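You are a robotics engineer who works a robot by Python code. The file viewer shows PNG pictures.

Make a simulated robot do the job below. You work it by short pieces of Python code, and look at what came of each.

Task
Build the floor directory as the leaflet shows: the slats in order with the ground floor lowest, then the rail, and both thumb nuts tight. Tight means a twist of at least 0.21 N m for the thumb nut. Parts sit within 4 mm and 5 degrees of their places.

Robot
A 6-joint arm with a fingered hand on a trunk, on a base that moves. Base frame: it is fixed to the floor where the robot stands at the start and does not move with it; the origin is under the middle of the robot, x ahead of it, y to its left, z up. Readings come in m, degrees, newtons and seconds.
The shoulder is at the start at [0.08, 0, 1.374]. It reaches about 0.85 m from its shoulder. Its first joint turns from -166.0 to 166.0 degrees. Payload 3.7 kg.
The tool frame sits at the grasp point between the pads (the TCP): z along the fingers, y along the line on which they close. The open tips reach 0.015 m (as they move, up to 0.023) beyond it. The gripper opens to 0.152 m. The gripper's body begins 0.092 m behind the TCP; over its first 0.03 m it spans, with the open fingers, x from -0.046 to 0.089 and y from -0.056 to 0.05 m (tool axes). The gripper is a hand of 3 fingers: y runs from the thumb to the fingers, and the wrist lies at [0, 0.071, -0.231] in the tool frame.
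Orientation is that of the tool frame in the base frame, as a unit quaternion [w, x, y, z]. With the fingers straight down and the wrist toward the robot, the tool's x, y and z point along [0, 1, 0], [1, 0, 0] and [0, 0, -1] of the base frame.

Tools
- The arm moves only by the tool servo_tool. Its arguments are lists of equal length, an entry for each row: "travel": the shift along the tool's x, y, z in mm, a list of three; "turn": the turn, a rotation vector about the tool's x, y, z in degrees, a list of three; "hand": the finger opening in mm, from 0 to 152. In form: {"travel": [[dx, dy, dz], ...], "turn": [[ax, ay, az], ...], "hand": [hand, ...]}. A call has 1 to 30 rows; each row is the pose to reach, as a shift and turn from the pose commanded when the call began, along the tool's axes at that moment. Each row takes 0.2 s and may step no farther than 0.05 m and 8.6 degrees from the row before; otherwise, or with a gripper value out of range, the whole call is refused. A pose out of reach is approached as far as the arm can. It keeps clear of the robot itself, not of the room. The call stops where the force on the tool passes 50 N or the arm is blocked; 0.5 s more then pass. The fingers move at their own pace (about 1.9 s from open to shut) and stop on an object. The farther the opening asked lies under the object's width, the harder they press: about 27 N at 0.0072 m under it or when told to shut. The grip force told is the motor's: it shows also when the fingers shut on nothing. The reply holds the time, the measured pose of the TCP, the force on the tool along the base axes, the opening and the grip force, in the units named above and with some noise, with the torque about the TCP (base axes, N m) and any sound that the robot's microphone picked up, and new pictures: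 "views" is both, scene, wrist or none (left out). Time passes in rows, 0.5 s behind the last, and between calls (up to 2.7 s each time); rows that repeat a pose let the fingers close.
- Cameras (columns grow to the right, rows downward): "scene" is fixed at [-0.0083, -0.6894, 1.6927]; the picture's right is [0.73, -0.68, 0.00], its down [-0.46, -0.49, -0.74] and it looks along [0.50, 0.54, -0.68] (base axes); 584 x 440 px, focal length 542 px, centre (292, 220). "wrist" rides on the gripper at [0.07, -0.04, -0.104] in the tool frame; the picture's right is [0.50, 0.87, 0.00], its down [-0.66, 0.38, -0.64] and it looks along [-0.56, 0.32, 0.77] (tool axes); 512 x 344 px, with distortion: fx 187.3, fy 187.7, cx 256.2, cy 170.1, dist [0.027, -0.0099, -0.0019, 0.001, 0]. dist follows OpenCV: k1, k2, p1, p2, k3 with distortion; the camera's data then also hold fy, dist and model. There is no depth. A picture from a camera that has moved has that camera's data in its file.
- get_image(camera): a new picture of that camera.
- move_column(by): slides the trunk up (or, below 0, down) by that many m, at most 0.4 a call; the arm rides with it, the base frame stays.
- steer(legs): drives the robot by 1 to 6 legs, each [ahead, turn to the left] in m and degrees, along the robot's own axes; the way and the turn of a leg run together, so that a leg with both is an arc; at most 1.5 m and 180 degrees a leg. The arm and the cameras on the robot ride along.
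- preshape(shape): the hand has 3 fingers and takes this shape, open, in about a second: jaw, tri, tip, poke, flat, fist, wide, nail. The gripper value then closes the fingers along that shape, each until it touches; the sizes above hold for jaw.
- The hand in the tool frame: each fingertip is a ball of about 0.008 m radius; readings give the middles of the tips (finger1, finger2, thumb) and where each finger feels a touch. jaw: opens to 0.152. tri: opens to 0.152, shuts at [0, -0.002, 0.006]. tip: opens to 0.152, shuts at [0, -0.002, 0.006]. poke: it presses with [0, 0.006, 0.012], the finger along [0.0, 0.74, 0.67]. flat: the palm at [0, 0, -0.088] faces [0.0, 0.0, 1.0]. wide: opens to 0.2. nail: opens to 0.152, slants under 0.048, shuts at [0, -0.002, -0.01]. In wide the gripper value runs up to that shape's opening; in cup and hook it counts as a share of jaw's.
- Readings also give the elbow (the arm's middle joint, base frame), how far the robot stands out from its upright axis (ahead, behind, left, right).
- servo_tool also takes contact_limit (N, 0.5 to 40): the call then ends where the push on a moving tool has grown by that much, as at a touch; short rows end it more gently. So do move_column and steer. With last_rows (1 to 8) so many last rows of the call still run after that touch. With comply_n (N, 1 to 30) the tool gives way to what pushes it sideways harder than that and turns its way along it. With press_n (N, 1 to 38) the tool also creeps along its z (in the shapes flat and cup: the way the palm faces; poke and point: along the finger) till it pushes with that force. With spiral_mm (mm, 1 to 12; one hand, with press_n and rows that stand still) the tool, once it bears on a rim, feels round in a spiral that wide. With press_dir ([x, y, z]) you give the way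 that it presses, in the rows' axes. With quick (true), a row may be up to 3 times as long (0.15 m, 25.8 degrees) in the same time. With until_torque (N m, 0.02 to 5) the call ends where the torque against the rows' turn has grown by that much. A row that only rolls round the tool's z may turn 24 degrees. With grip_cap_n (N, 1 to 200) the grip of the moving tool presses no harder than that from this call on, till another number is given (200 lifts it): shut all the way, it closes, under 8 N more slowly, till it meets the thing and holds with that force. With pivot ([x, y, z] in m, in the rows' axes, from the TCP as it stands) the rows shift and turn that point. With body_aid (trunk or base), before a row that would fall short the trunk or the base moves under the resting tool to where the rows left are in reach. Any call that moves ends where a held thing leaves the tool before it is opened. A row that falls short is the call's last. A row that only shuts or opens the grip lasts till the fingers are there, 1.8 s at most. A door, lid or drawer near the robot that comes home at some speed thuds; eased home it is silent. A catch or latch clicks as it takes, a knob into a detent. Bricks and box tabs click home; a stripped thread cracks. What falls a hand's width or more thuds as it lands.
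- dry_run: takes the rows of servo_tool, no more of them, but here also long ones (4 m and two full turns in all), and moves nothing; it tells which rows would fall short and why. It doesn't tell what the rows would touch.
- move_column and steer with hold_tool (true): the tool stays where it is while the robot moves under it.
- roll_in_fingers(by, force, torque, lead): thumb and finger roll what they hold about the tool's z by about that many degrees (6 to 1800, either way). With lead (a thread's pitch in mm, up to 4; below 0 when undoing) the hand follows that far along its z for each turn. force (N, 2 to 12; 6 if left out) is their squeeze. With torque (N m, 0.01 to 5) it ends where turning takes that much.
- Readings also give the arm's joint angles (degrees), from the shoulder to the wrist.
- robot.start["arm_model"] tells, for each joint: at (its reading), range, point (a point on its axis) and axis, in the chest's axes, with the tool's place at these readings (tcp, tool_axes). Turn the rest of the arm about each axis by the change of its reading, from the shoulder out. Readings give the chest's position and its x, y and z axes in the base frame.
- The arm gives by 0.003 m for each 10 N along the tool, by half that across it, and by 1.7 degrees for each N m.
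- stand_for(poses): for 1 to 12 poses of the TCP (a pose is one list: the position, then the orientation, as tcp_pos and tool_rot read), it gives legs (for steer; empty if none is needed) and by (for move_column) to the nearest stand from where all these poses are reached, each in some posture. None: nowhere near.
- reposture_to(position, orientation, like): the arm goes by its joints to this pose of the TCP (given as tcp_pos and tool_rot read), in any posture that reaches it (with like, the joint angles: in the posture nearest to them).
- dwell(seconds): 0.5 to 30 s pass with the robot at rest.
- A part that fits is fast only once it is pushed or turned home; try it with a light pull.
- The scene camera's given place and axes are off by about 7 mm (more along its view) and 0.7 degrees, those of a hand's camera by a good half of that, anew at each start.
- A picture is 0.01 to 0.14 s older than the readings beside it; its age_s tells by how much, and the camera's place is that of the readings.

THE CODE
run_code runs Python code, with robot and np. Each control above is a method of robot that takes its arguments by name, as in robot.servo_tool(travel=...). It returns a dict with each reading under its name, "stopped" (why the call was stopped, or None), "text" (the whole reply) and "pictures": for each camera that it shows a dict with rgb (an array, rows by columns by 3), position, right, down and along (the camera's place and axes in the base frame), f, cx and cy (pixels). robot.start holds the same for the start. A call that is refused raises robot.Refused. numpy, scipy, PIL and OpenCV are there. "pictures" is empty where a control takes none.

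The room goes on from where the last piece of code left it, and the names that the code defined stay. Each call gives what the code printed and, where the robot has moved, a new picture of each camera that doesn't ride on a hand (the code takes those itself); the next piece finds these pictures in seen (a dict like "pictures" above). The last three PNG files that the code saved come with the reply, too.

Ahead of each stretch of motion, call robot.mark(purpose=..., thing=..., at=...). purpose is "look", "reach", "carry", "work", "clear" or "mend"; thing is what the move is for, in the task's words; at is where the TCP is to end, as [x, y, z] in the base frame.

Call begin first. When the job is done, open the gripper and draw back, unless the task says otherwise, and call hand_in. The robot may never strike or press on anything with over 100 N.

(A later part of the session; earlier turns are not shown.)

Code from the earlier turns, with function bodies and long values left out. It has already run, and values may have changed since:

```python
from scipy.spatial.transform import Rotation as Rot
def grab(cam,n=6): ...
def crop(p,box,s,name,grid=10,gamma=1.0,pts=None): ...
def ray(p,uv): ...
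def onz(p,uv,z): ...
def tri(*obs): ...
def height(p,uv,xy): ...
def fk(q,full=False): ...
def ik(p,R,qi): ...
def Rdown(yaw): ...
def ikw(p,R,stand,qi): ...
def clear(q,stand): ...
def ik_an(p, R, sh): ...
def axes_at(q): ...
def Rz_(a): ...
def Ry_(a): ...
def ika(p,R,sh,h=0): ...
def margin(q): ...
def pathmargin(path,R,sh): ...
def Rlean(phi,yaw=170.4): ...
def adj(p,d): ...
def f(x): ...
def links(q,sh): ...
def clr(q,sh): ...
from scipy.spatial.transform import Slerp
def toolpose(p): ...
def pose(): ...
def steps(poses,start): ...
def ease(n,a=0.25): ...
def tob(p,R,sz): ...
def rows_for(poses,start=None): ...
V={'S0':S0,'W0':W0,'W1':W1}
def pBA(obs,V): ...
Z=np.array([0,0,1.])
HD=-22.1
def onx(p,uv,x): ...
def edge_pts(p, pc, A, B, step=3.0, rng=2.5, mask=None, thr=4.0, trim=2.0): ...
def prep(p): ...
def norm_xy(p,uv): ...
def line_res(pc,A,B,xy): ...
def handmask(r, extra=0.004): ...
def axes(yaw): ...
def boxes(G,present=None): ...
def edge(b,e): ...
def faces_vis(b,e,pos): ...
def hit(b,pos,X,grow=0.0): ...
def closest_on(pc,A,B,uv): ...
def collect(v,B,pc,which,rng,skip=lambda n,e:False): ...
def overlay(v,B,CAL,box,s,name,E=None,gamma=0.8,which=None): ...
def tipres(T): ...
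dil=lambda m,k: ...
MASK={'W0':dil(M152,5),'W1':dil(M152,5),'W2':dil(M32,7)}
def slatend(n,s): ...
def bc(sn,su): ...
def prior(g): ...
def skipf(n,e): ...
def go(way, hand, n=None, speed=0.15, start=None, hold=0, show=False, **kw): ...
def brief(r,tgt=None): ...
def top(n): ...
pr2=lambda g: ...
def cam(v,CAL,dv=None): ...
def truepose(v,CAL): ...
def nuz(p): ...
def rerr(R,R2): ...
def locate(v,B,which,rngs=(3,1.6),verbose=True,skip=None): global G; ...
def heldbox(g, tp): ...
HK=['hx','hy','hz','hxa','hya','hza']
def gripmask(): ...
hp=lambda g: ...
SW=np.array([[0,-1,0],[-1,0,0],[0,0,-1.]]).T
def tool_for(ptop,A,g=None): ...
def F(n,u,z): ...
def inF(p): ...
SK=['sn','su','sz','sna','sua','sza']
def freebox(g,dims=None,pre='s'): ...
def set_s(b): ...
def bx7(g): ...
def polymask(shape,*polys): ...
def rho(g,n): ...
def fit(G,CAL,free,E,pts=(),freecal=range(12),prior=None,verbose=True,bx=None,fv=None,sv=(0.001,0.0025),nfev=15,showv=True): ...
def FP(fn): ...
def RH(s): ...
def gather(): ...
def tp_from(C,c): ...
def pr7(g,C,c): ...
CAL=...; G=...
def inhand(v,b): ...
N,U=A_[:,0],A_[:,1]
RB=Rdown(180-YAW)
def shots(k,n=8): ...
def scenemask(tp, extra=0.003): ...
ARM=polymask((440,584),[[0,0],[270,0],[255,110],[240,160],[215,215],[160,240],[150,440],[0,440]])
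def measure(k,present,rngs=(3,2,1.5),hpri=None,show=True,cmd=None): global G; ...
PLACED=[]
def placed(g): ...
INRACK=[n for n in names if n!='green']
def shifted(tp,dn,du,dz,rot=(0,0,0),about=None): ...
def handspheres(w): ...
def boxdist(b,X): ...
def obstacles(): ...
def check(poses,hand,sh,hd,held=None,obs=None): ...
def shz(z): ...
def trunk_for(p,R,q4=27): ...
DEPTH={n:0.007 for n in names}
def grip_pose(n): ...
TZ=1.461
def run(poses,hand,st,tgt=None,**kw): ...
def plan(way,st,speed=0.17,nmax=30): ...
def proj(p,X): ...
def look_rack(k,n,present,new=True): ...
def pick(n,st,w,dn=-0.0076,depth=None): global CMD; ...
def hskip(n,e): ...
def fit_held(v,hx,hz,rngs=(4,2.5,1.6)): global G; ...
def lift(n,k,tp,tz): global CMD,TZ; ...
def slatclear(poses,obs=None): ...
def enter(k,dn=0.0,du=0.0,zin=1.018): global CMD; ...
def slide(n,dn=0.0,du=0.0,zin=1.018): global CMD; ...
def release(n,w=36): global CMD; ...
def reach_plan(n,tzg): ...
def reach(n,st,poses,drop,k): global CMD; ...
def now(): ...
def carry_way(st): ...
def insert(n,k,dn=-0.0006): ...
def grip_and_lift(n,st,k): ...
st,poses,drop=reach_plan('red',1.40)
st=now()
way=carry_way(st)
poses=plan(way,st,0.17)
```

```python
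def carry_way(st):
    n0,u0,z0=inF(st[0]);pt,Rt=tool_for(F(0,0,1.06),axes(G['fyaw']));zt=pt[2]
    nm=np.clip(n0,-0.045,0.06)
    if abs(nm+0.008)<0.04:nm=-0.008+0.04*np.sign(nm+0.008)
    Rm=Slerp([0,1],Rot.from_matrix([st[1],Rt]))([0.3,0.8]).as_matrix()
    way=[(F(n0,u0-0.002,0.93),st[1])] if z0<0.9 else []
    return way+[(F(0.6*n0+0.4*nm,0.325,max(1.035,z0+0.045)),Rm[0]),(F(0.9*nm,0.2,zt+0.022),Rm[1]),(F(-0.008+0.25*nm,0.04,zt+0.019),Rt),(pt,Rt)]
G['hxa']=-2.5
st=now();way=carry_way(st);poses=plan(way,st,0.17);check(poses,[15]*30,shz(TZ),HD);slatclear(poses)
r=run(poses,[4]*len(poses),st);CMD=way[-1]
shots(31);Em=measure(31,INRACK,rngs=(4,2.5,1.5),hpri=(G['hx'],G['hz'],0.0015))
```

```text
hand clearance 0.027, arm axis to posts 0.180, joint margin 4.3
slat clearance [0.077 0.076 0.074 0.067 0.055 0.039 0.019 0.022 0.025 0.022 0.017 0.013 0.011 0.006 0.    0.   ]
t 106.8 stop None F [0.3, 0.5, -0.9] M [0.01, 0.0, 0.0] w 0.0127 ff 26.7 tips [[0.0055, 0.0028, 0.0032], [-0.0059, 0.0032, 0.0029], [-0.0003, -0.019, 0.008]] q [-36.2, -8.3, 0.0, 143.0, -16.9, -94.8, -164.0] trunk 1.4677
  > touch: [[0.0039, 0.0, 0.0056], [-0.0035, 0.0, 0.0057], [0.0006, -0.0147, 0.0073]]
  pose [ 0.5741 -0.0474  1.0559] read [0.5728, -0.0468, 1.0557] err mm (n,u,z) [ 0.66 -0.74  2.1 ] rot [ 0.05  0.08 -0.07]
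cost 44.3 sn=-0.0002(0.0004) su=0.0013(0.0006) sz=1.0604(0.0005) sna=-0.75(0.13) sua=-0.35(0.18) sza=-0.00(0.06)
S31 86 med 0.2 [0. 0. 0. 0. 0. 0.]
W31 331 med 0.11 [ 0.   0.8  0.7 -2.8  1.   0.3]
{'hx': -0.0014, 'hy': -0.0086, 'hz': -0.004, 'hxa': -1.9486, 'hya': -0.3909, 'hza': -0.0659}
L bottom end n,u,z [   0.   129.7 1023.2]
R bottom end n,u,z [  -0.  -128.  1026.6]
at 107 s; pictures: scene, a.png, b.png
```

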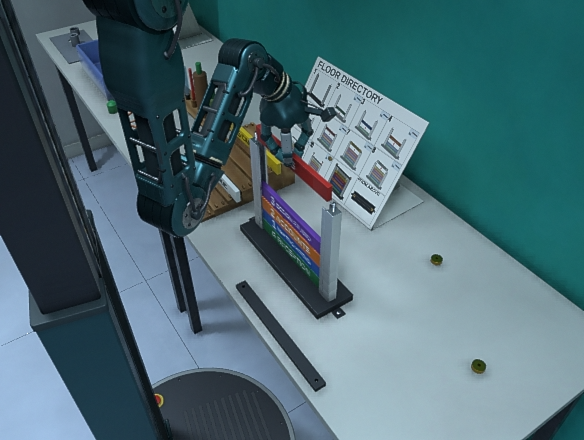

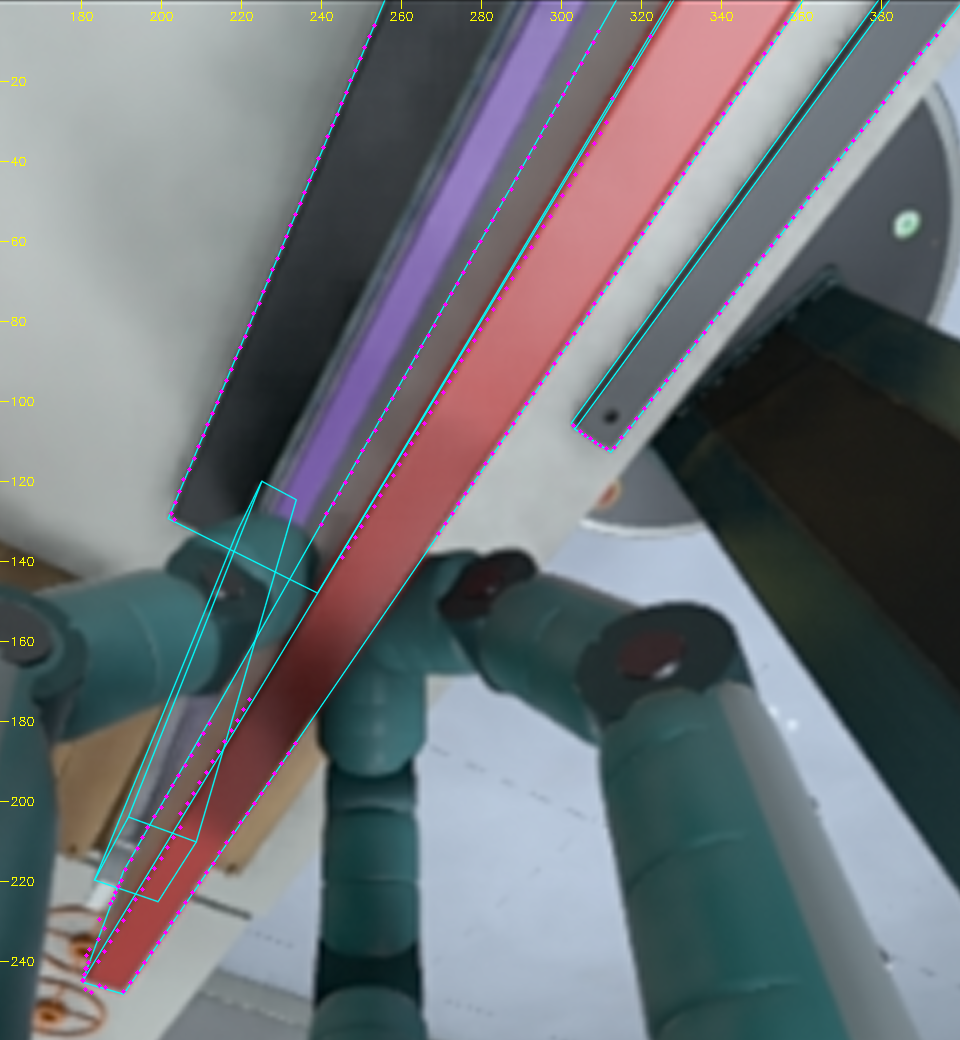

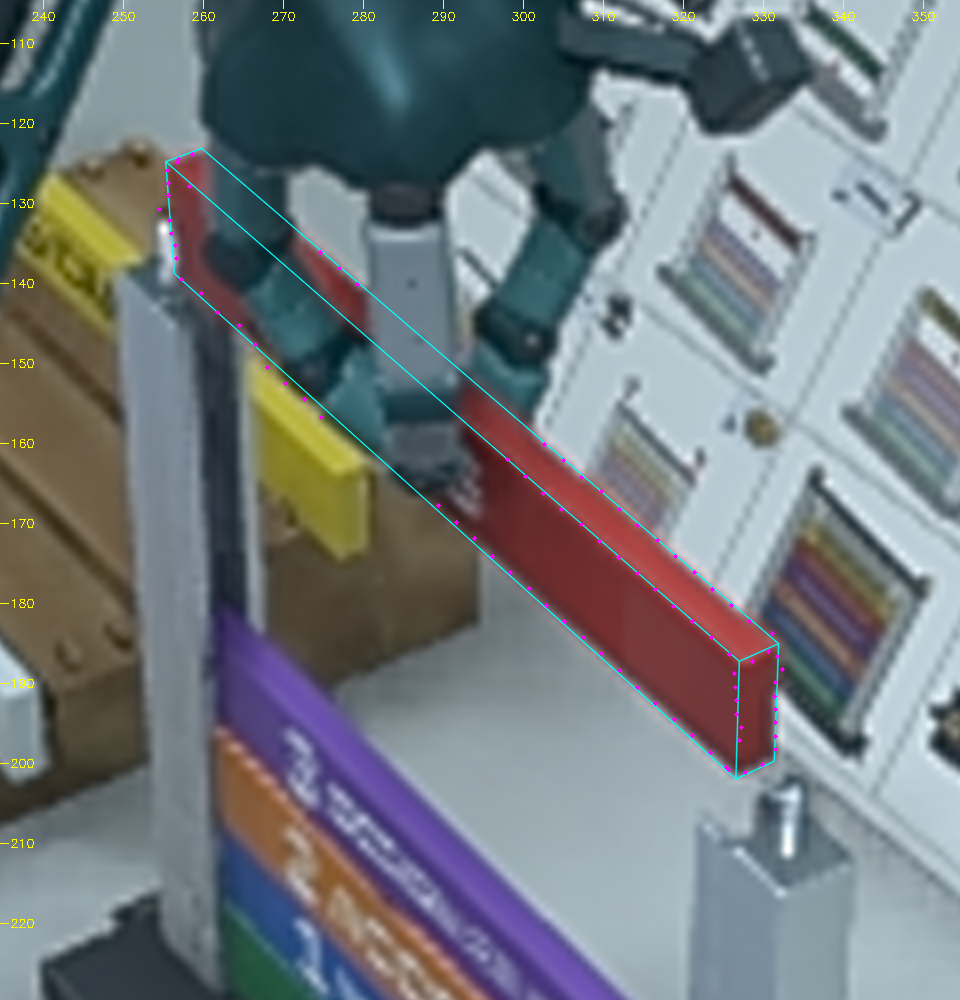

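```python
GRIP=4
def enter(k,dn=0.0,du=0.0,zin=1.018):
    global CMD
    st=truepose('W%d'%k,CAL);A=axes(G['fyaw'])
    a=tool_for(F(dn,du,min(G['sz']-0.001,1.053)),A);b=tool_for(F(dn,du,zin),A)
    poses=go([a],GRIP,n=2,start=st,show=True)[0]+go([b],GRIP,n=6,start=a,show=True)[0]
    r=run(poses,[GRIP]*len(poses),st,contact_limit=5);CMD=b;return r
def slide(n,dn=0.0,du=0.0,zin=1.018):
    global CMD
    seat=G['bz']+(len(PLACED)+1)*G['H'];dz=seat+0.005-zin
    a=shifted(CMD,dn,du,dz*0.15);b=shifted(CMD,dn,du,dz)
    r=go([a,b],GRIP,speed=0.09,start=CMD);CMD=b
    if r['stopped'] is not None or np.linalg.norm(r['ft_force'])>8:return False
    z0=pose()[0][2]
    poses=[shifted(CMD,0,0,-0.0015*i) for i in range(1,8)]
    r=run(poses,[GRIP]*7,CMD,contact_limit=3)
    dz=pose()[0][2]-z0;print('went down',dz);CMD=shifted(CMD,0,0,dz)
    return r['stopped'] is not None
def pick(n,st,w,dn=-0.0076,depth=None):
    global CMD
    d=DEPTH[n] if depth is None else depth
    g=top(n)+dn*N-d*Z
    poses=go([(g+Z*(0.016+d),RB),(g,RB)],w,n=7,start=st,show=True)[0]
    r=run(poses+[poses[-1]]*2,[w]*7+[GRIP,GRIP],st,contact_limit=4);CMD=(g,RB);return r
ok=insert('red',31,dn=-0.0007)
```

```text
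t 109.2 stop None F [3.0, 2.6, 0.2] M [-0.11, 0.01, -0.02] w 0.0126 ff 27.0 tips [[0.0045, 0.0027, 0.002], [-0.0059, 0.0032, 0.0029], [-0.0003, -0.019, 0.008]] q [-35.4, -13.3, 0.0, 136.4, -16.0, -83.4, -161.0] trunk 1.4675
  > touch: [[0.0029, -0.0001, 0.006], -, [0.0008, -0.0149, 0.0082]]
  pose [ 0.5738 -0.0461  1.0137] read [0.5722, -0.0468, 1.014] err mm (n,u,z) [0.79 1.32 0.  ] rot [-0.22 -0.59  0.07]
t 110.8 stop None F [0.9, 0.2, -0.1] M [0.1, 0.0, 0.0] w 0.0128 ff 26.5 tips [[0.0045, 0.0027, 0.002], [-0.0061, 0.0033, 0.0011], [-0.0003, -0.019, 0.008]] q [-35.0, -17.3, 0.0, 122.0, -16.9, -65.7, -155.9] trunk 1.4682
  > touch: [-, [-0.0022, 0.0, 0.0057], [0.0, -0.0154, 0.0081]]
  pose [ 0.5739 -0.0465  0.9361] read [0.5723, -0.0463, 0.9353] err mm (n,u,z) [ 0.5   0.   -0.35] rot [ 0.06 -0.42  0.06]
t 112.1 stop stopped in row 4: the force on the tool changed by as much as was asked; the commanded pose now lies on the row's line, as far along as the tool got F [1.3, -0.8, 0.6] M [0.11, 0.02, 0.0] w 0.0129 ff 26.7 tips [[0.0045, 0.0027, 0.002], [-0.0046, 0.0027, 0.0009], [-0.0003, -0.019, 0.008]] q [-35.1, -17.2, 0.0, 121.4, -17.2, -65.2, -155.5] trunk 1.4682
  > touch: [-, [-0.0034, -0.0008, 0.0054], [0.0011, -0.0153, 0.0078]]
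  > stopped in row 4: the force on the tool changed by as much as was asked; the commanded pose now lies on the row's line, as far along as the tool got
  pose [ 0.5734 -0.0466  0.9335] read [0.5721, -0.0464, 0.9335] err mm (n,u,z) [ 0.01 -0.22  7.47] rot [ 0.01 -0.45  0.1 ]
went down -0.0026864015584749934
True slat top 0.9378320860651234 seat 0.9358
at 112 s; pictures: scene, a.png, b.png
```

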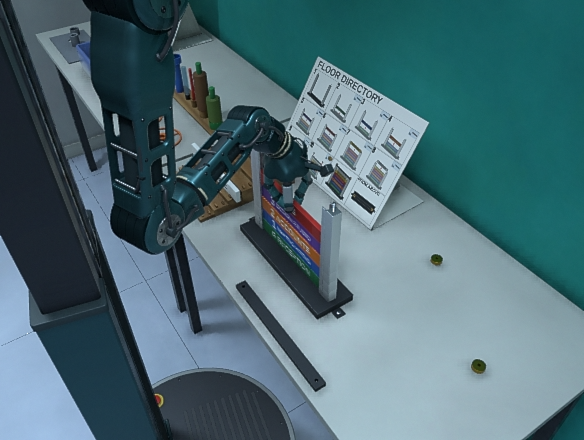

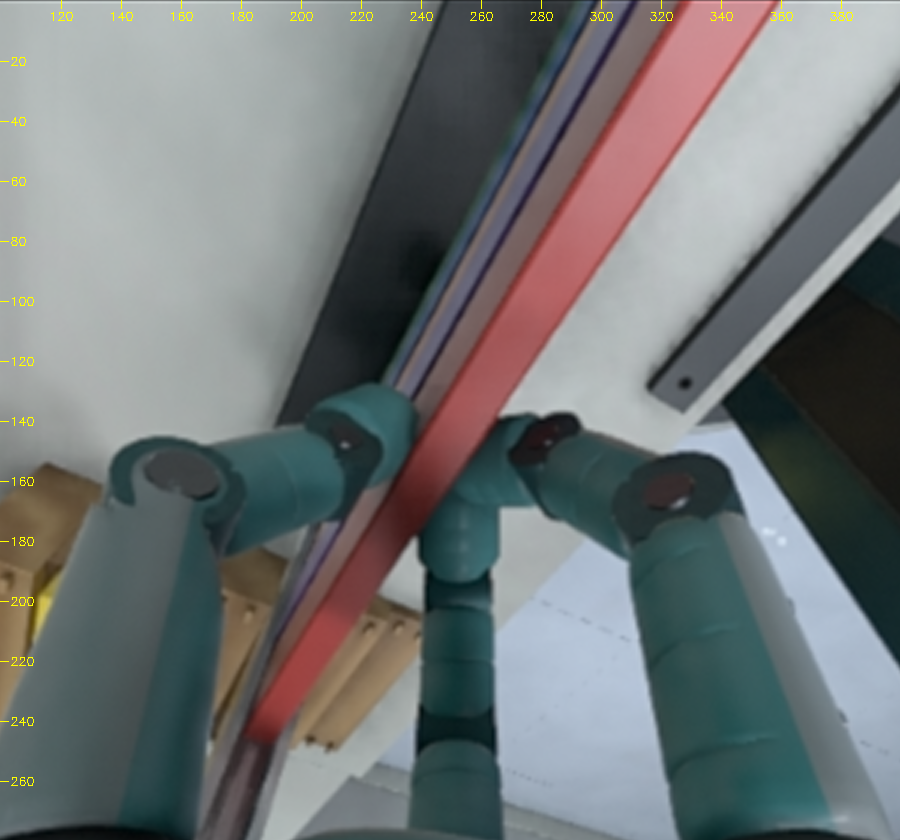

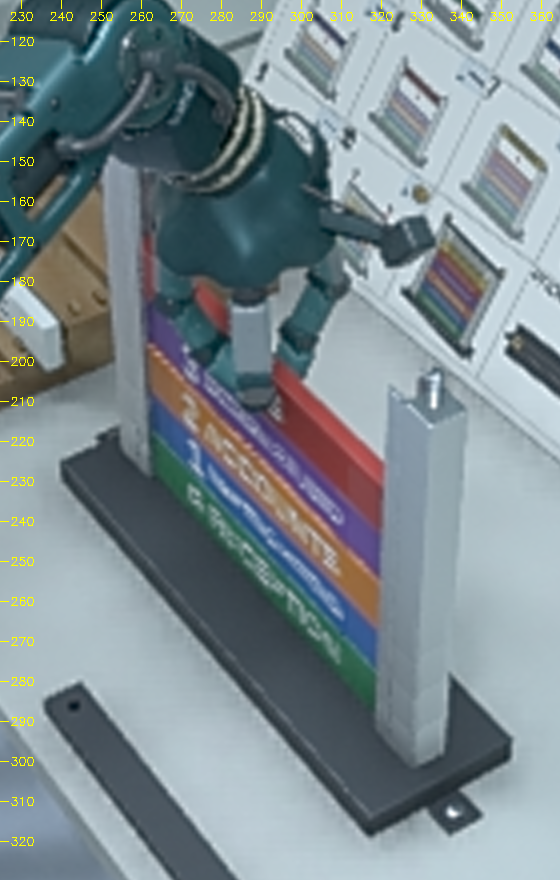

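```python
G['H']=0.0358;G['bz']=0.758
CMD=now();r=release('red')
CMD=now();st,poses,drop=reach_plan('yellow',1.355)
st,tz=reach('yellow',st,poses,drop,33)
```

```text
t 114.4 stop None F [-0.9, -0.8, 0.1] M [-0.02, -0.04, -0.01] w 0.0361 ff 0.0 tips [[0.0216, 0.013, 0.0058], [-0.0224, 0.0128, 0.0065], [0.0001, -0.0268, 0.0058]] q [-35.3, -11.4, 0.0, 134.7, -14.9, -85.8, -160.8] trunk 1.4682
  pose [ 0.5737 -0.0413  1.0098] read [0.5727, -0.0422, 1.0094] err mm (n,u,z) [-1.37  1.6  -0.21] rot [-0.15  0.11 -0.07]
hand clearance 0.020, arm axis to posts 0.178, joint margin 8.3
hand clearance 0.156, arm axis to posts 0.197, joint margin 17.9
hand clearance 0.156, arm axis to posts 0.149, joint margin 17.9
hand clearance 0.156, arm axis to posts 0.107, joint margin 17.9
t 117.2 stop None F [0.9, 0.3, 0.0] M [0.01, 0.03, 0.01] w 0.0361 ff 0.0 tips [[0.0216, 0.013, 0.0058], [-0.0224, 0.0128, 0.0065], [0.0001, -0.0268, 0.0058]] q [-67.4, 45.7, 0.0, 44.1, -34.6, -68.7, -118.0] trunk 1.4682
  pose [0.7475 0.2891 0.9879] read [0.7459, 0.2891, 0.9877] err mm (n,u,z) [2.68 1.63 1.33] rot [-0.29  0.22 -0.13]
t 119.0 stop None F [0.7, -0.1, 0.4] M [0.01, -0.04, 0.0] w 0.0361 ff 0.1 tips [[0.0216, 0.013, 0.0058], [-0.0224, 0.0128, 0.0065], [0.0001, -0.0268, 0.0058]] q [-67.3, 45.4, 0.0, 44.8, -34.6, -68.9, -118.3] trunk 1.3552
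  pose [0.7479 0.2886 0.877 ] read [0.7456, 0.2896, 0.8756] 
cost 16.4 
W33 321 med 0.15 [ 1.  -0.9  0.1  1.4  2.1  0.9]
TCP from slat top [-5.15 -0.13 29.59] [-0.3   0.14 -0.1 ] given [-4.42  1.2  30.38] [-0.17  0.07 -0.14] cmd [-7.6 -0.  28. ]
at 119 s; pictures: scene, a.png
```

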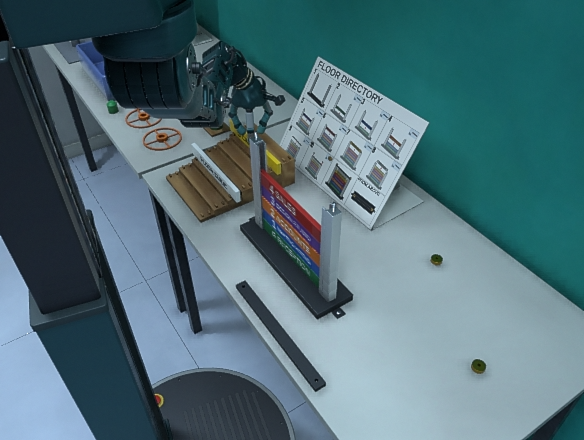

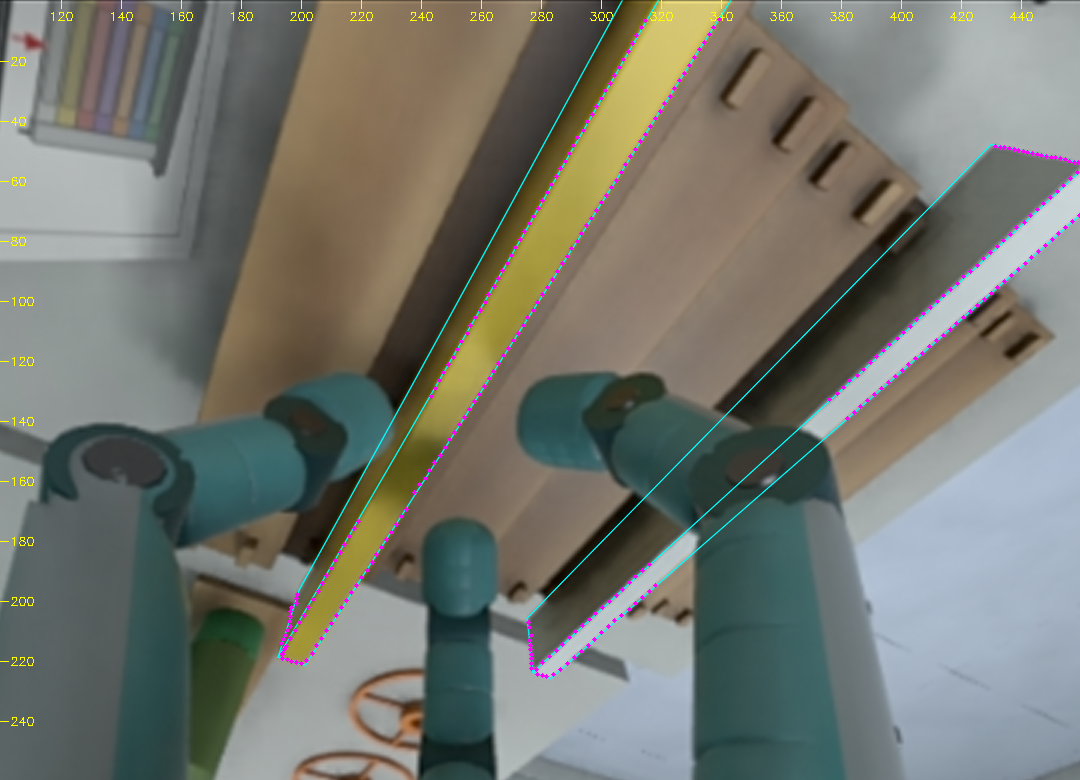

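```python
w=grip_and_lift('yellow',st,34)
st=now();way=carry_way(st);poses=plan(way,st,0.17);check(poses,[15]*30,shz(TZ),HD);slatclear(poses)
```

```text
t 122.4 stop None F [-0.4, 1.0, 0.5] M [-0.04, -0.01, 0.0] w 0.013 ff 26.9 tips [[0.0058, 0.0042, 0.0026], [-0.0054, 0.0044, 0.0021], [0.0003, -0.0191, 0.0074]] q [-67.6, 47.3, 0.0, 33.1, -37.5, -60.7, -111.4] trunk 1.3551
  > mean force: [0.61, -0.4, 0.47]
  > touch: [[0.0052, -0.0017, 0.0062], [-0.0044, -0.0012, 0.0064], [-0.0004, -0.0138, 0.0076]]
  pose [0.7451 0.2888 0.8406] read [0.744, 0.2889, 0.8416] err mm (n,u,z) [ 0.34  0.94 -2.08] rot [ 0.25 -0.17 -0.06]
grip at [-7.98 -0.39 -6.89] [ 0.12 -0.11 -0.02]
t 124.3 stop None F [-0.3, 0.2, -1.6] M [0.02, 0.01, 0.01] w 0.013 ff 27.0 tips [[0.0061, 0.0036, 0.0034], [-0.0059, 0.0034, 0.0033], [0.0003, -0.0191, 0.0074]] q [-67.6, 47.3, 0.0, 33.0, -37.5, -60.6, -111.3] trunk 1.4658
  > touch: [[0.0039, -0.0012, 0.0071], [-0.0046, -0.0003, 0.0058], [-0.0004, -0.0145, 0.0067]]
  pose [0.7456 0.2887 0.9517] read [0.744, 0.2892, 0.9513] 
cost 7.1 hx=-0.0002(0.0004) hy=-0.0087(0.0001) hz=-0.0065(0.0003) hxa=-2.02(0.18) hya=0.43(0.16) hza=-0.12(0.05)
W35 247 med 0.11 [0. 0. 0. 0. 0. 0.]
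hand clearance 0.030, arm axis to posts 0.184, joint margin 4.1
slat clearance [0.118 0.112 0.1   0.083 0.067 0.058 0.049 0.039 0.029 0.019 0.012 0.006 0.    0.   ]
at 124 s; pictures: scene, c.png
```

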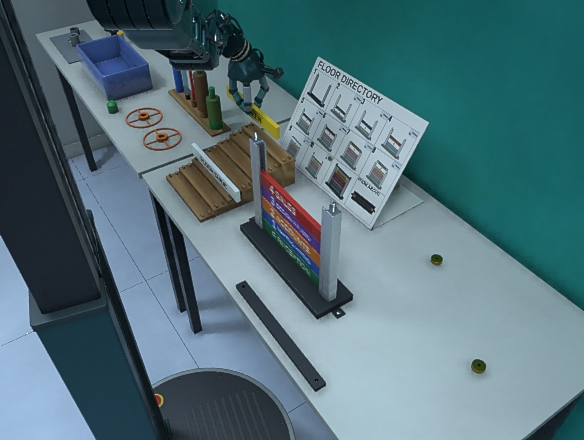

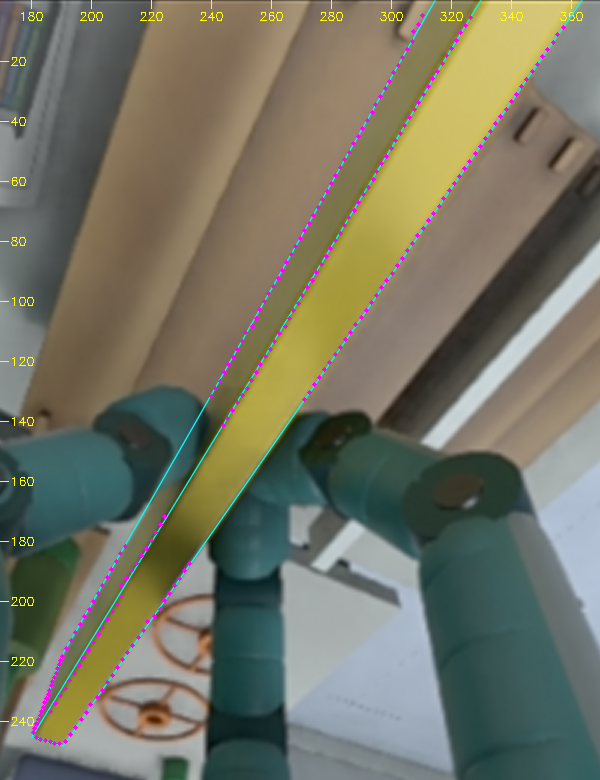

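```python
r=run(poses,[GRIP]*len(poses),st);CMD=way[-1]
shots(36);Em=measure(36,INRACK,rngs=(4,2.5,1.5),hpri=(G['hx'],G['hz'],0.0012))
```

```text
t 127.6 stop None F [0.2, -0.6, -0.6] M [-0.02, -0.03, -0.02] w 0.0129 ff 27.1 tips [[0.0061, 0.0036, 0.0034], [-0.0059, 0.0034, 0.0033], [0.0003, -0.0191, 0.0074]] q [-34.8, -8.7, 0.0, 143.0, -14.6, -94.2, -163.7] trunk 1.4658
  > touch: [-, -, [0.0, -0.0142, 0.0073]]
  pose [ 0.5725 -0.0442  1.0543] read [0.5719, -0.0442, 1.0541] err mm (n,u,z) [-1.54  1.73  1.16] rot [ 0.14 -0.03  0.03]
cost 33.4 sn=-0.0022(0.0004) su=0.0016(0.0005) sz=1.0600(0.0005) sna=0.66(0.11) sua=-2.17(0.18) sza=0.05(0.06)
S36 86 med 0.17 [0. 0. 0. 0. 0. 0.]
W36 344 med 0.16 [ 0.9 -0.6  1.   0.5 -1.8 -0.2]
{'hx': -0.0004, 'hy': -0.0087, 'hz': -0.0065, 'hxa': 0.0322, 'hya': -0.0777, 'hza': -0.191}
L bottom end n,u,z [  -1.   130.8 1025.7]
R bottom end n,u,z [  -0.7 -126.9 1022.7]
at 128 s; pictures: scene, a.png, b.png
```

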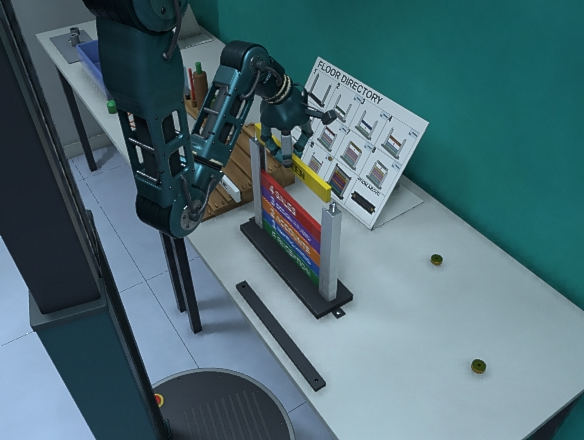

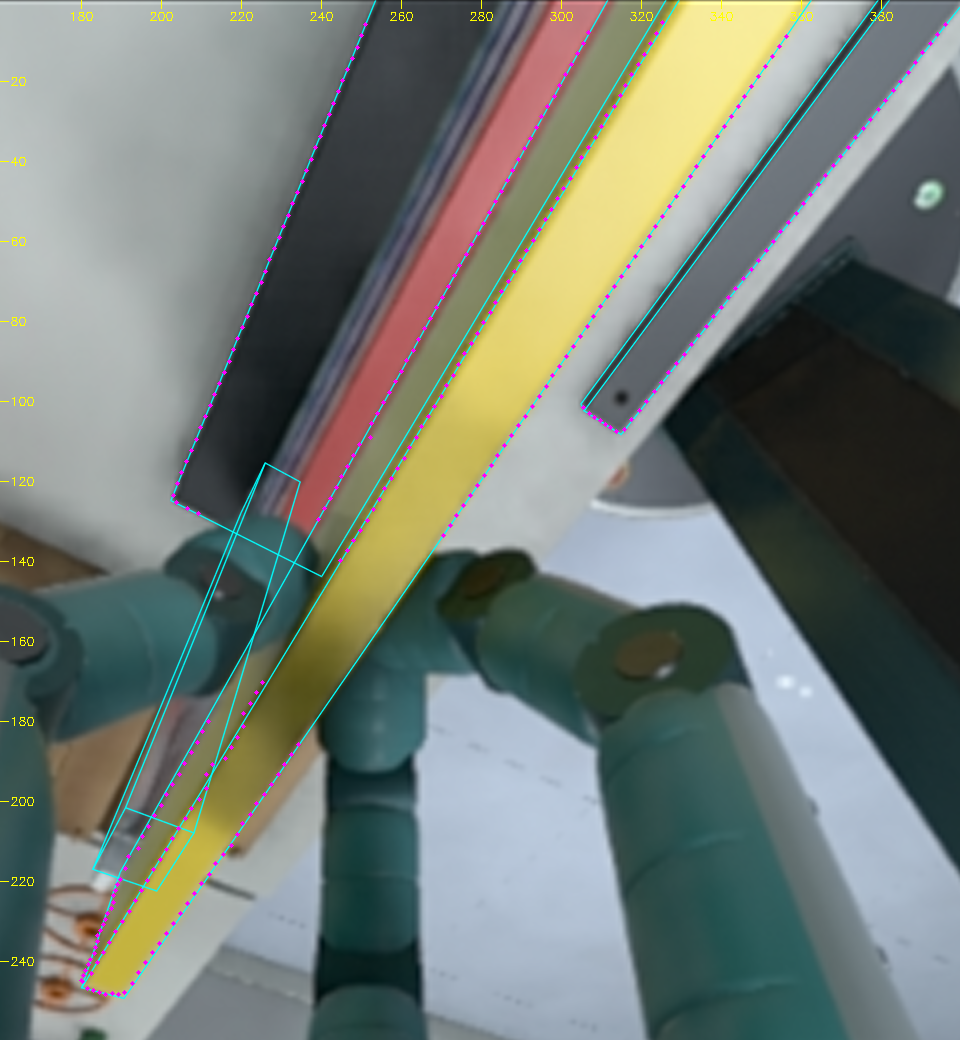

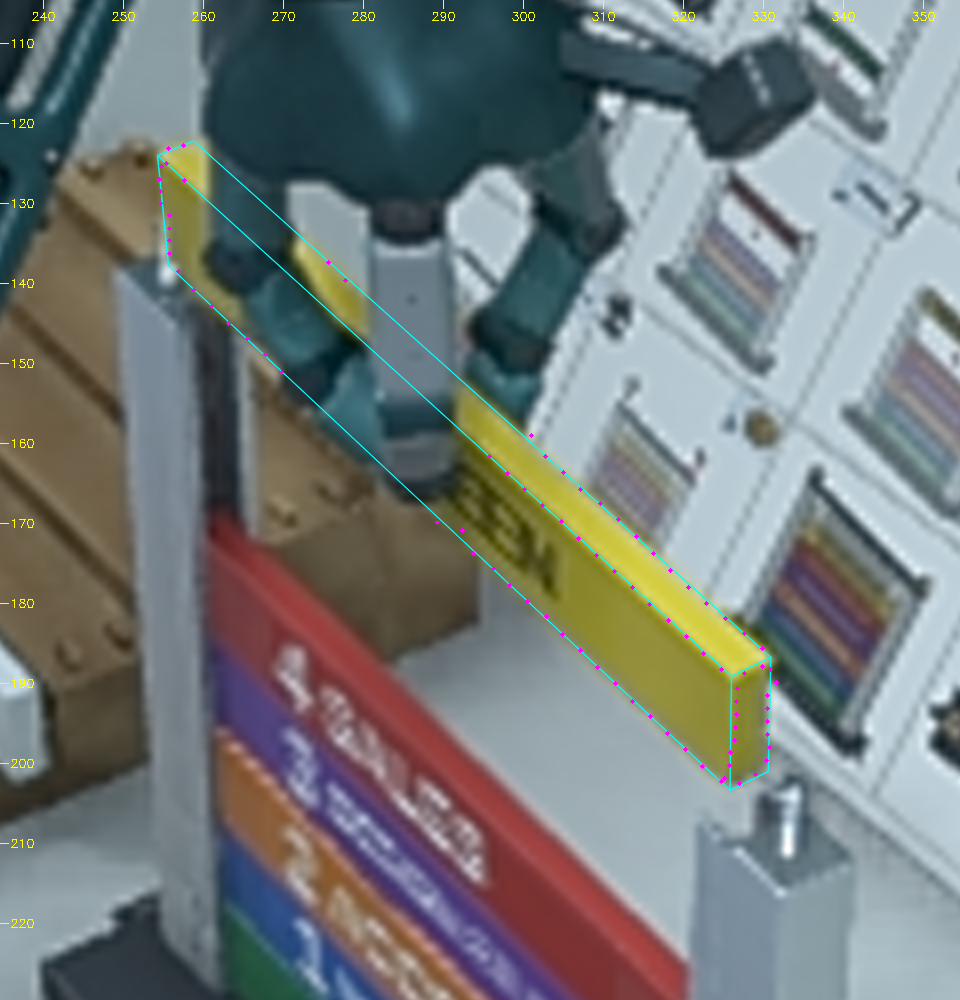

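```python
def measure(k,present,rngs=(3,2,1.5),hpri=None,show=True,cmd=None,tilt=None):
    global G
    w,s='W%d'%k,'S%d'%k;tp=cmd or truepose(w,CAL)
    if tilt is not None:G['hxa']=tilt
    set_s(heldbox(G,tp));MASK[s]=scenemask(tp)|ARM
    h0=hpri or (G['hx'],G['hz'],0.0008)
    def pr(g,C,c):
        p,R=tp_from(C[w],c);b=freebox(g);h=R.T@(b[0]+b[1][:,2]*b[2][2]-p);a=np.degrees(Rot.from_matrix(R.T@b[1]@SW.T).as_rotvec())
        return np.array([(h[0]-h0[0])/h0[2],(h[2]-h0[1])/h0[2],0 if tilt is None else (a[0]-tilt)/0.5])
    def bx(g):
        B=boxes(g,present);B['held']=freebox(g);B.update(placed(g));return B
    for it,rg in enumerate(rngs):
        B=bx(G);Em=collect(w,B,cam(w,CAL),['held','base','rail'],rg,lambda n,e:skipf(n,e) or (tilt is not None and n=='held' and e==(1,1,-1)))+collect(s,B,cam(s,CAL),['held'],min(rg,2.2))
        G,_=fit(G,CAL,SK,Em,freecal=[],bx=bx,prior=pr,verbose=it==len(rngs)-1)
    G.update(inhand(w,freebox(G)));print({k:round(float(G[k]),4) for k in HK})
    c,A,h=freebox(G)
    for nm,sg in(('L',1),('R',-1)):print(nm,'bottom end n,u,z',(inF(c+sg*A[:,1]*h[1]-A[:,2]*h[2])*1000).round(1))
    if show:
        overlay(w,bx(G),CAL,np.array((160,0,400,260)),3,'a.png',Em,which=['held','base','rail','postL'])
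        overlay(s,bx(G),CAL,np.array((235,105,355,230)),7,'b.png',Em,which=['held'])
    return Em
Em=measure(36,INRACK,rngs=(2,1.5),hpri=(-0.0003,-0.0065,0.0012),tilt=-2.0)
```

```text
cost 24.5 sn=-0.0020(0.0004) su=0.0014(0.0005) sz=1.0603(0.0005) sna=0.75(0.11) sua=-0.52(0.33) sza=0.03(0.06)
S36 83 med 0.25 [0. 0. 0. 0. 0. 0.]
W36 280 med 0.1 [ 0.7 -0.4  0.8  0.5 -0.6 -1.2]
{'hx': -0.0001, 'hy': -0.0088, 'hz': -0.0066, 'hxa': -1.6077, 'hya': -0.1737, 'hza': -0.0722}
L bottom end n,u,z [  -1.8  130.7 1026.2]
R bottom end n,u,z [  -1.6 -127.  1022.9]
at 128 s; pictures: a.png, b.png
```

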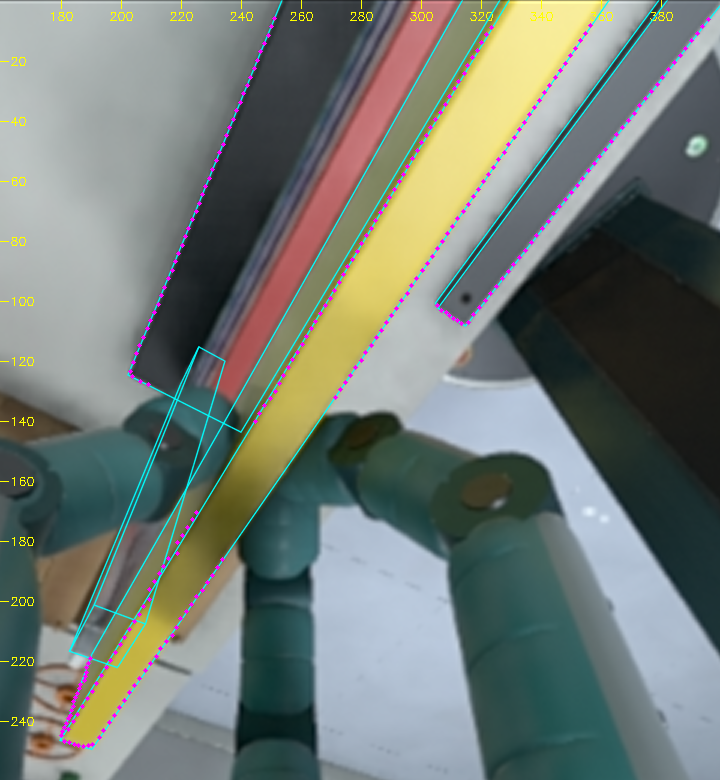

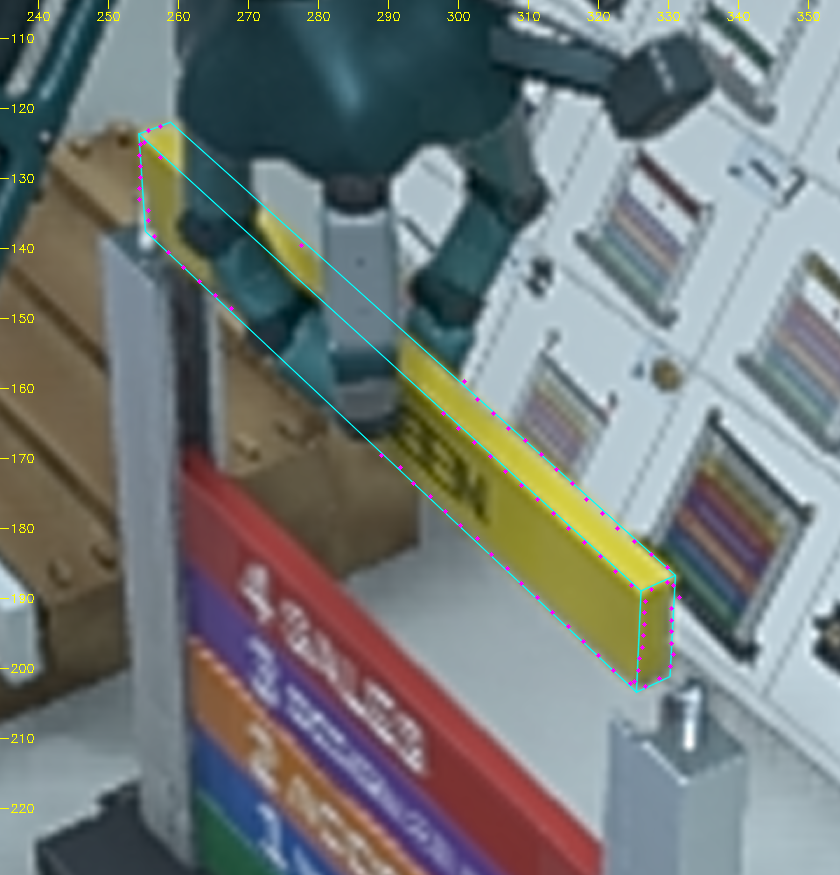

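```python
def insert1(n,k,dn=-0.0004,du=0.0):
    global CMD
    st=truepose('W%d'%k,CAL);A=axes(G['fyaw']);seat=G['bz']+(len(PLACED)+1)*G['H']
    a=tool_for(F(dn,du,min(G['sz']-0.001,1.053)),A)
    zs=list(np.arange(1.048,seat+0.004,-0.005));zs+=list(np.arange(zs[-1]-0.003,seat-0.006,-0.002))
    poses=go([a],GRIP,n=2,start=st,show=True)[0]+[tool_for(F(dn,du,z),A) for z in zs]
    r=run(poses,[GRIP]*len(poses),st,contact_limit=5)
    print('slat top',inF(pose()[0])[2]-G['hz'],'seat',seat)
    shots(k+1,4);crop(V['W%d'%(k+1)],(100,0,400,280),3,'a.png',grid=20,gamma=0.8);crop(V['S%d'%(k+1)],(225,110,365,330),4,'b.png',gamma=0.7)
    return r
r=insert1('yellow',36)
```

```text
t 132.2 stop stopped in row 21: the force on the tool changed by as much as was asked; the commanded pose now lies on the row's line, as far along as the tool got F [-0.3, -0.7, 0.6] M [-0.01, 0.0, 0.02] w 0.013 ff 26.6 tips [[0.005, 0.0033, 0.0031], [-0.0056, 0.0025, 0.0023], [0.0003, -0.0191, 0.0074]] q [-34.4, -15.4, 0.0, 128.2, -15.3, -74.0, -158.8] trunk 1.4658
  > touch: [-, -, [0.0001, -0.0146, 0.007]]
  > stopped in row 21: the force on the tool changed by as much as was asked; the commanded pose now lies on the row's line, as far along as the tool got
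  pose [ 0.5745 -0.0484  0.9681] read [0.5726, -0.0474, 0.9684] err mm (n,u,z) [ 1.76 -2.18  7.89] rot [-0.05  0.04  0.09]
slat top 0.9746497273719611 seat 0.9728
at 132 s; pictures: scene, a.png, b.png
```

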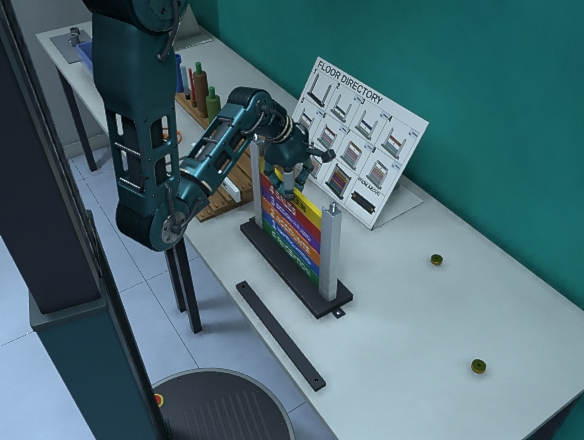

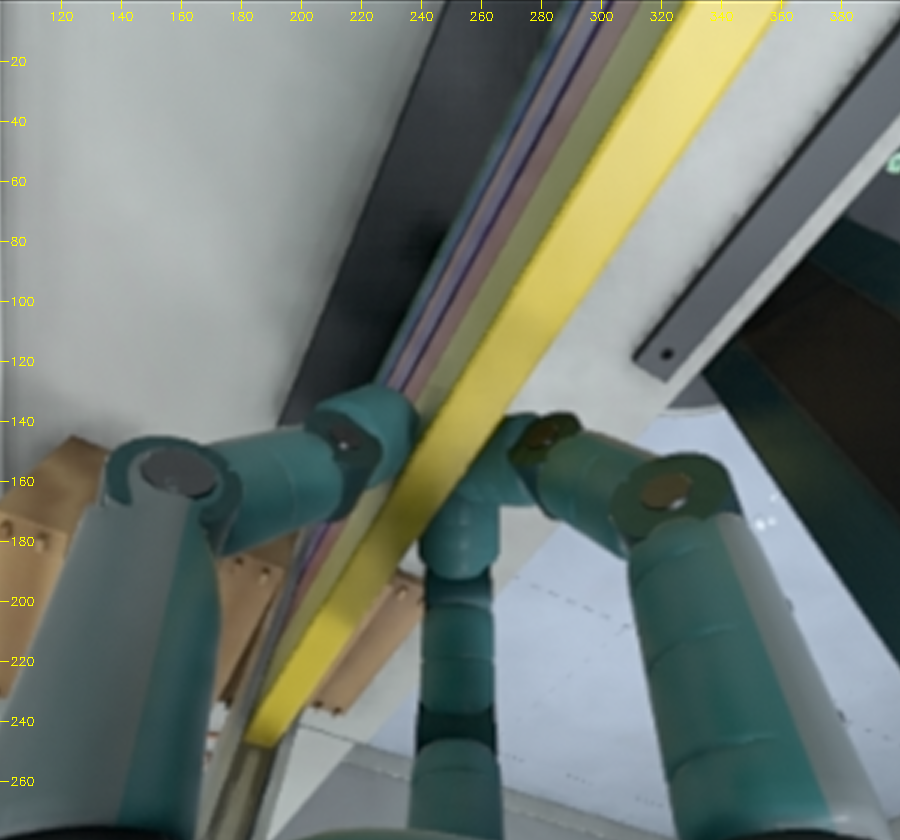

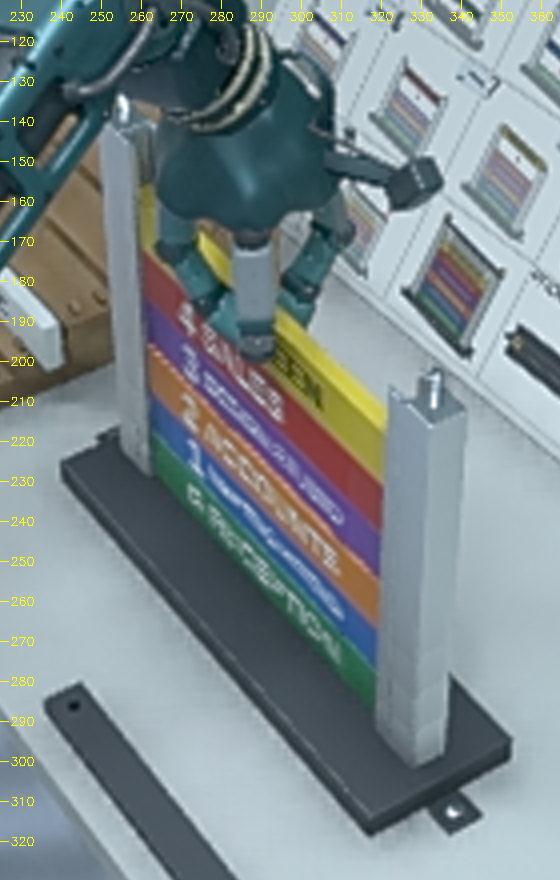

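```python
G['H']=0.036
CMD=now();r=release('yellow')
CMD=now();st,poses,drop=reach_plan('white',1.41)
st,tz=reach('white',st,poses,drop,38)
```

```text
t 134.3 stop None F [-0.3, -0.9, 0.3] M [0.02, 0.02, 0.01] w 0.0344 ff 0.1 tips [[0.0231, 0.0132, 0.006], [-0.0228, 0.0131, 0.0056], [-0.0001, -0.026, 0.0068]] q [-35.3, -11.3, 0.0, 134.7, -14.7, -86.0, -160.8] trunk 1.4658
  pose [ 0.5737 -0.0393  1.0085] read [0.5731, -0.0403, 1.0086] err mm (n,u,z) [-1.63  3.56 -1.48] rot [ 0.07  0.2  -0.2 ]
hand clearance 0.022, arm axis to posts 0.191, joint margin 7.5
hand clearance 0.109, arm axis to posts 0.188, joint margin 17.5
hand clearance 0.109, arm axis to posts 0.174, joint margin 17.5
hand clearance 0.109, arm axis to posts 0.163, joint margin 17.5
t 137.6 stop None F [-0.2, 1.0, 0.2] M [0.0, -0.01, -0.03] w 0.0344 ff 0.0 tips [[0.0231, 0.0132, 0.006], [-0.0228, 0.0131, 0.0056], [-0.0001, -0.026, 0.0068]] q [-80.2, 32.3, 0.0, 50.1, -39.5, -70.0, -102.3] trunk 1.4658
  pose [0.6227 0.3086 0.8962] read [0.6211, 0.3084, 0.896] err mm (n,u,z) [ 2.02 -0.86  1.46] rot [ 0.1  -0.13  0.13]
t 138.9 stop None F [-0.3, -0.5, 0.7] M [0.02, -0.01, 0.01] w 0.0344 ff 0.1 tips [[0.0231, 0.0132, 0.006], [-0.0228, 0.0131, 0.0056], [-0.0001, -0.026, 0.0068]] q [-80.2, 32.4, 0.0, 49.3, -39.7, -69.5, -101.9] trunk 1.4135
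  pose [0.6222 0.3091 0.8407] read [0.6207, 0.3095, 0.8404] 
cost 9.0 
W38 169 med 0.14 [ 0.7 -1.1  0.8  1.3  0.7  1. ]
TCP from slat top [-6.62 -1.16 28.32] [-0.08 -0.14  0.14] given [-6.18 -0.42 29.75] [ 0.02 -0.16  0.16] cmd [-7.6 -0.  28. ]
at 139 s; pictures: scene, a.png
```

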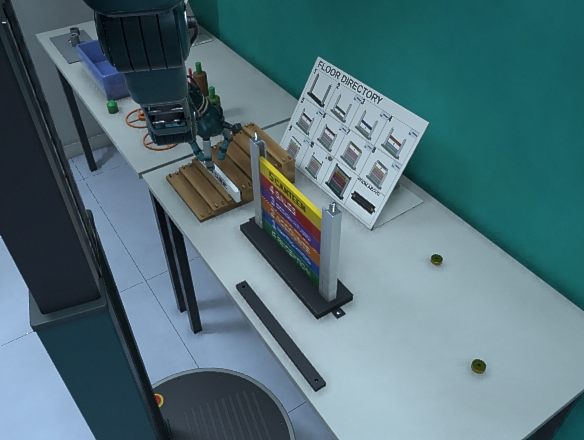

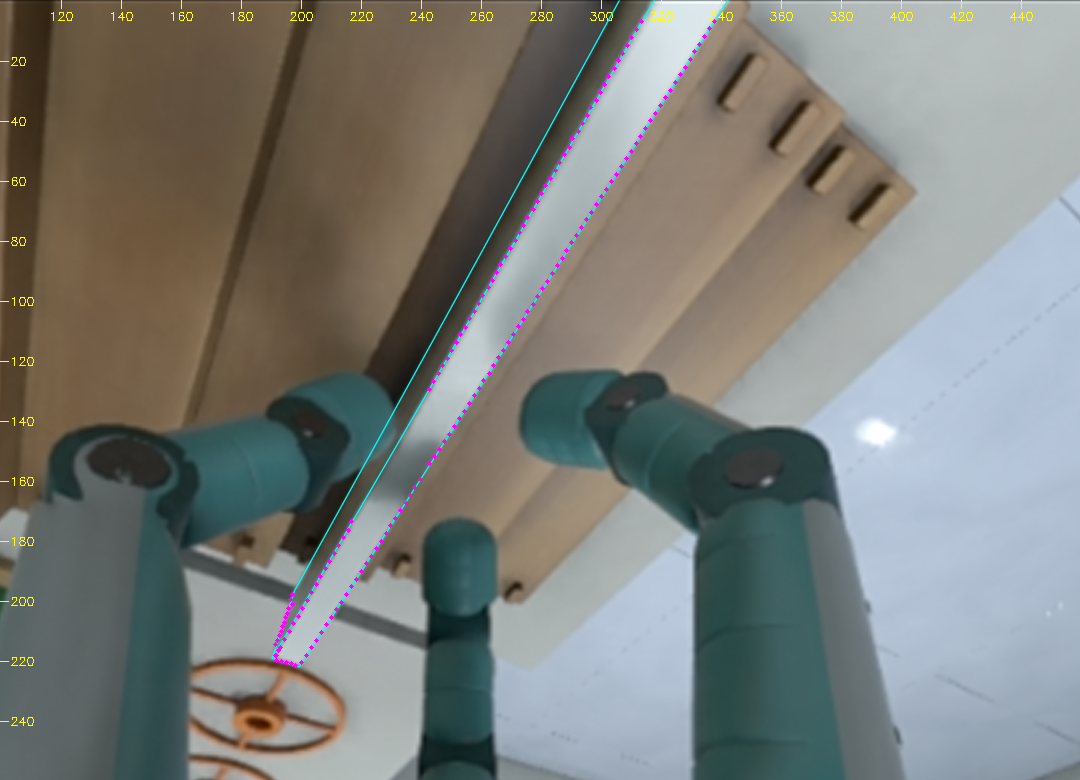

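```python
w=grip_and_lift('white',st,39)
st=now();way=carry_way(st);poses=plan(way,st,0.17);check(poses,[15]*30,shz(TZ),HD);slatclear(poses)
```

```text
t 142.0 stop None F [0.0, -0.3, -0.5] M [0.0, 0.03, -0.01] w 0.0123 ff 26.8 tips [[0.006, 0.004, 0.003], [-0.0059, 0.0039, 0.0028], [-0.0003, -0.019, 0.0067]] q [-80.4, 36.5, 0.0, 34.3, -43.0, -61.4, -93.8] trunk 1.4097
  > mean force: [0.01, -0.44, 0.26]
  > touch: [[0.0052, -0.0008, 0.0069], [-0.0054, -0.0011, 0.007], [-0.0003, -0.0135, 0.0074]]
  pose [0.6202 0.3085 0.8076] read [0.6189, 0.31, 0.8056] err mm (n,u,z) [-0.42 -1.34  0.62] rot [ 0.01 -0.2   0.11]
grip at [-8.46 -2.08 -4.82] [-0.09 -0.18  0.09]
t 143.3 stop None F [0.0, 0.3, -1.2] M [0.01, -0.02, -0.01] w 0.0123 ff 26.8 tips [[0.006, 0.004, 0.003], [-0.0059, 0.0039, 0.0028], [-0.0003, -0.019, 0.0067]] q [-80.4, 36.1, 0.0, 35.4, -42.7, -61.9, -94.4] trunk 1.4655
  > touch: [[0.0046, -0.0018, 0.0069], [-0.0044, -0.0009, 0.0066], [0.0003, -0.0141, 0.0068]]
  pose [0.6208 0.3104 0.8619] read [0.6197, 0.3098, 0.8631] 
cost 14.1 hx=-0.0010(0.0004) hy=-0.0085(0.0001) hz=-0.0053(0.0003) hxa=-2.00(0.18) hya=0.48(0.16) hza=0.05(0.05)
W40 242 med 0.12 [0. 0. 0. 0. 0. 0.]
hand clearance 0.029, arm axis to posts 0.188, joint margin 2.4
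slat clearance [0.075 0.075 0.074 0.071 0.062 0.049 0.03  0.017 0.022 0.022 0.018 0.015 0.012 0.011 0.004 0.    0.   ]
at 143 s; pictures: scene, c.png
```

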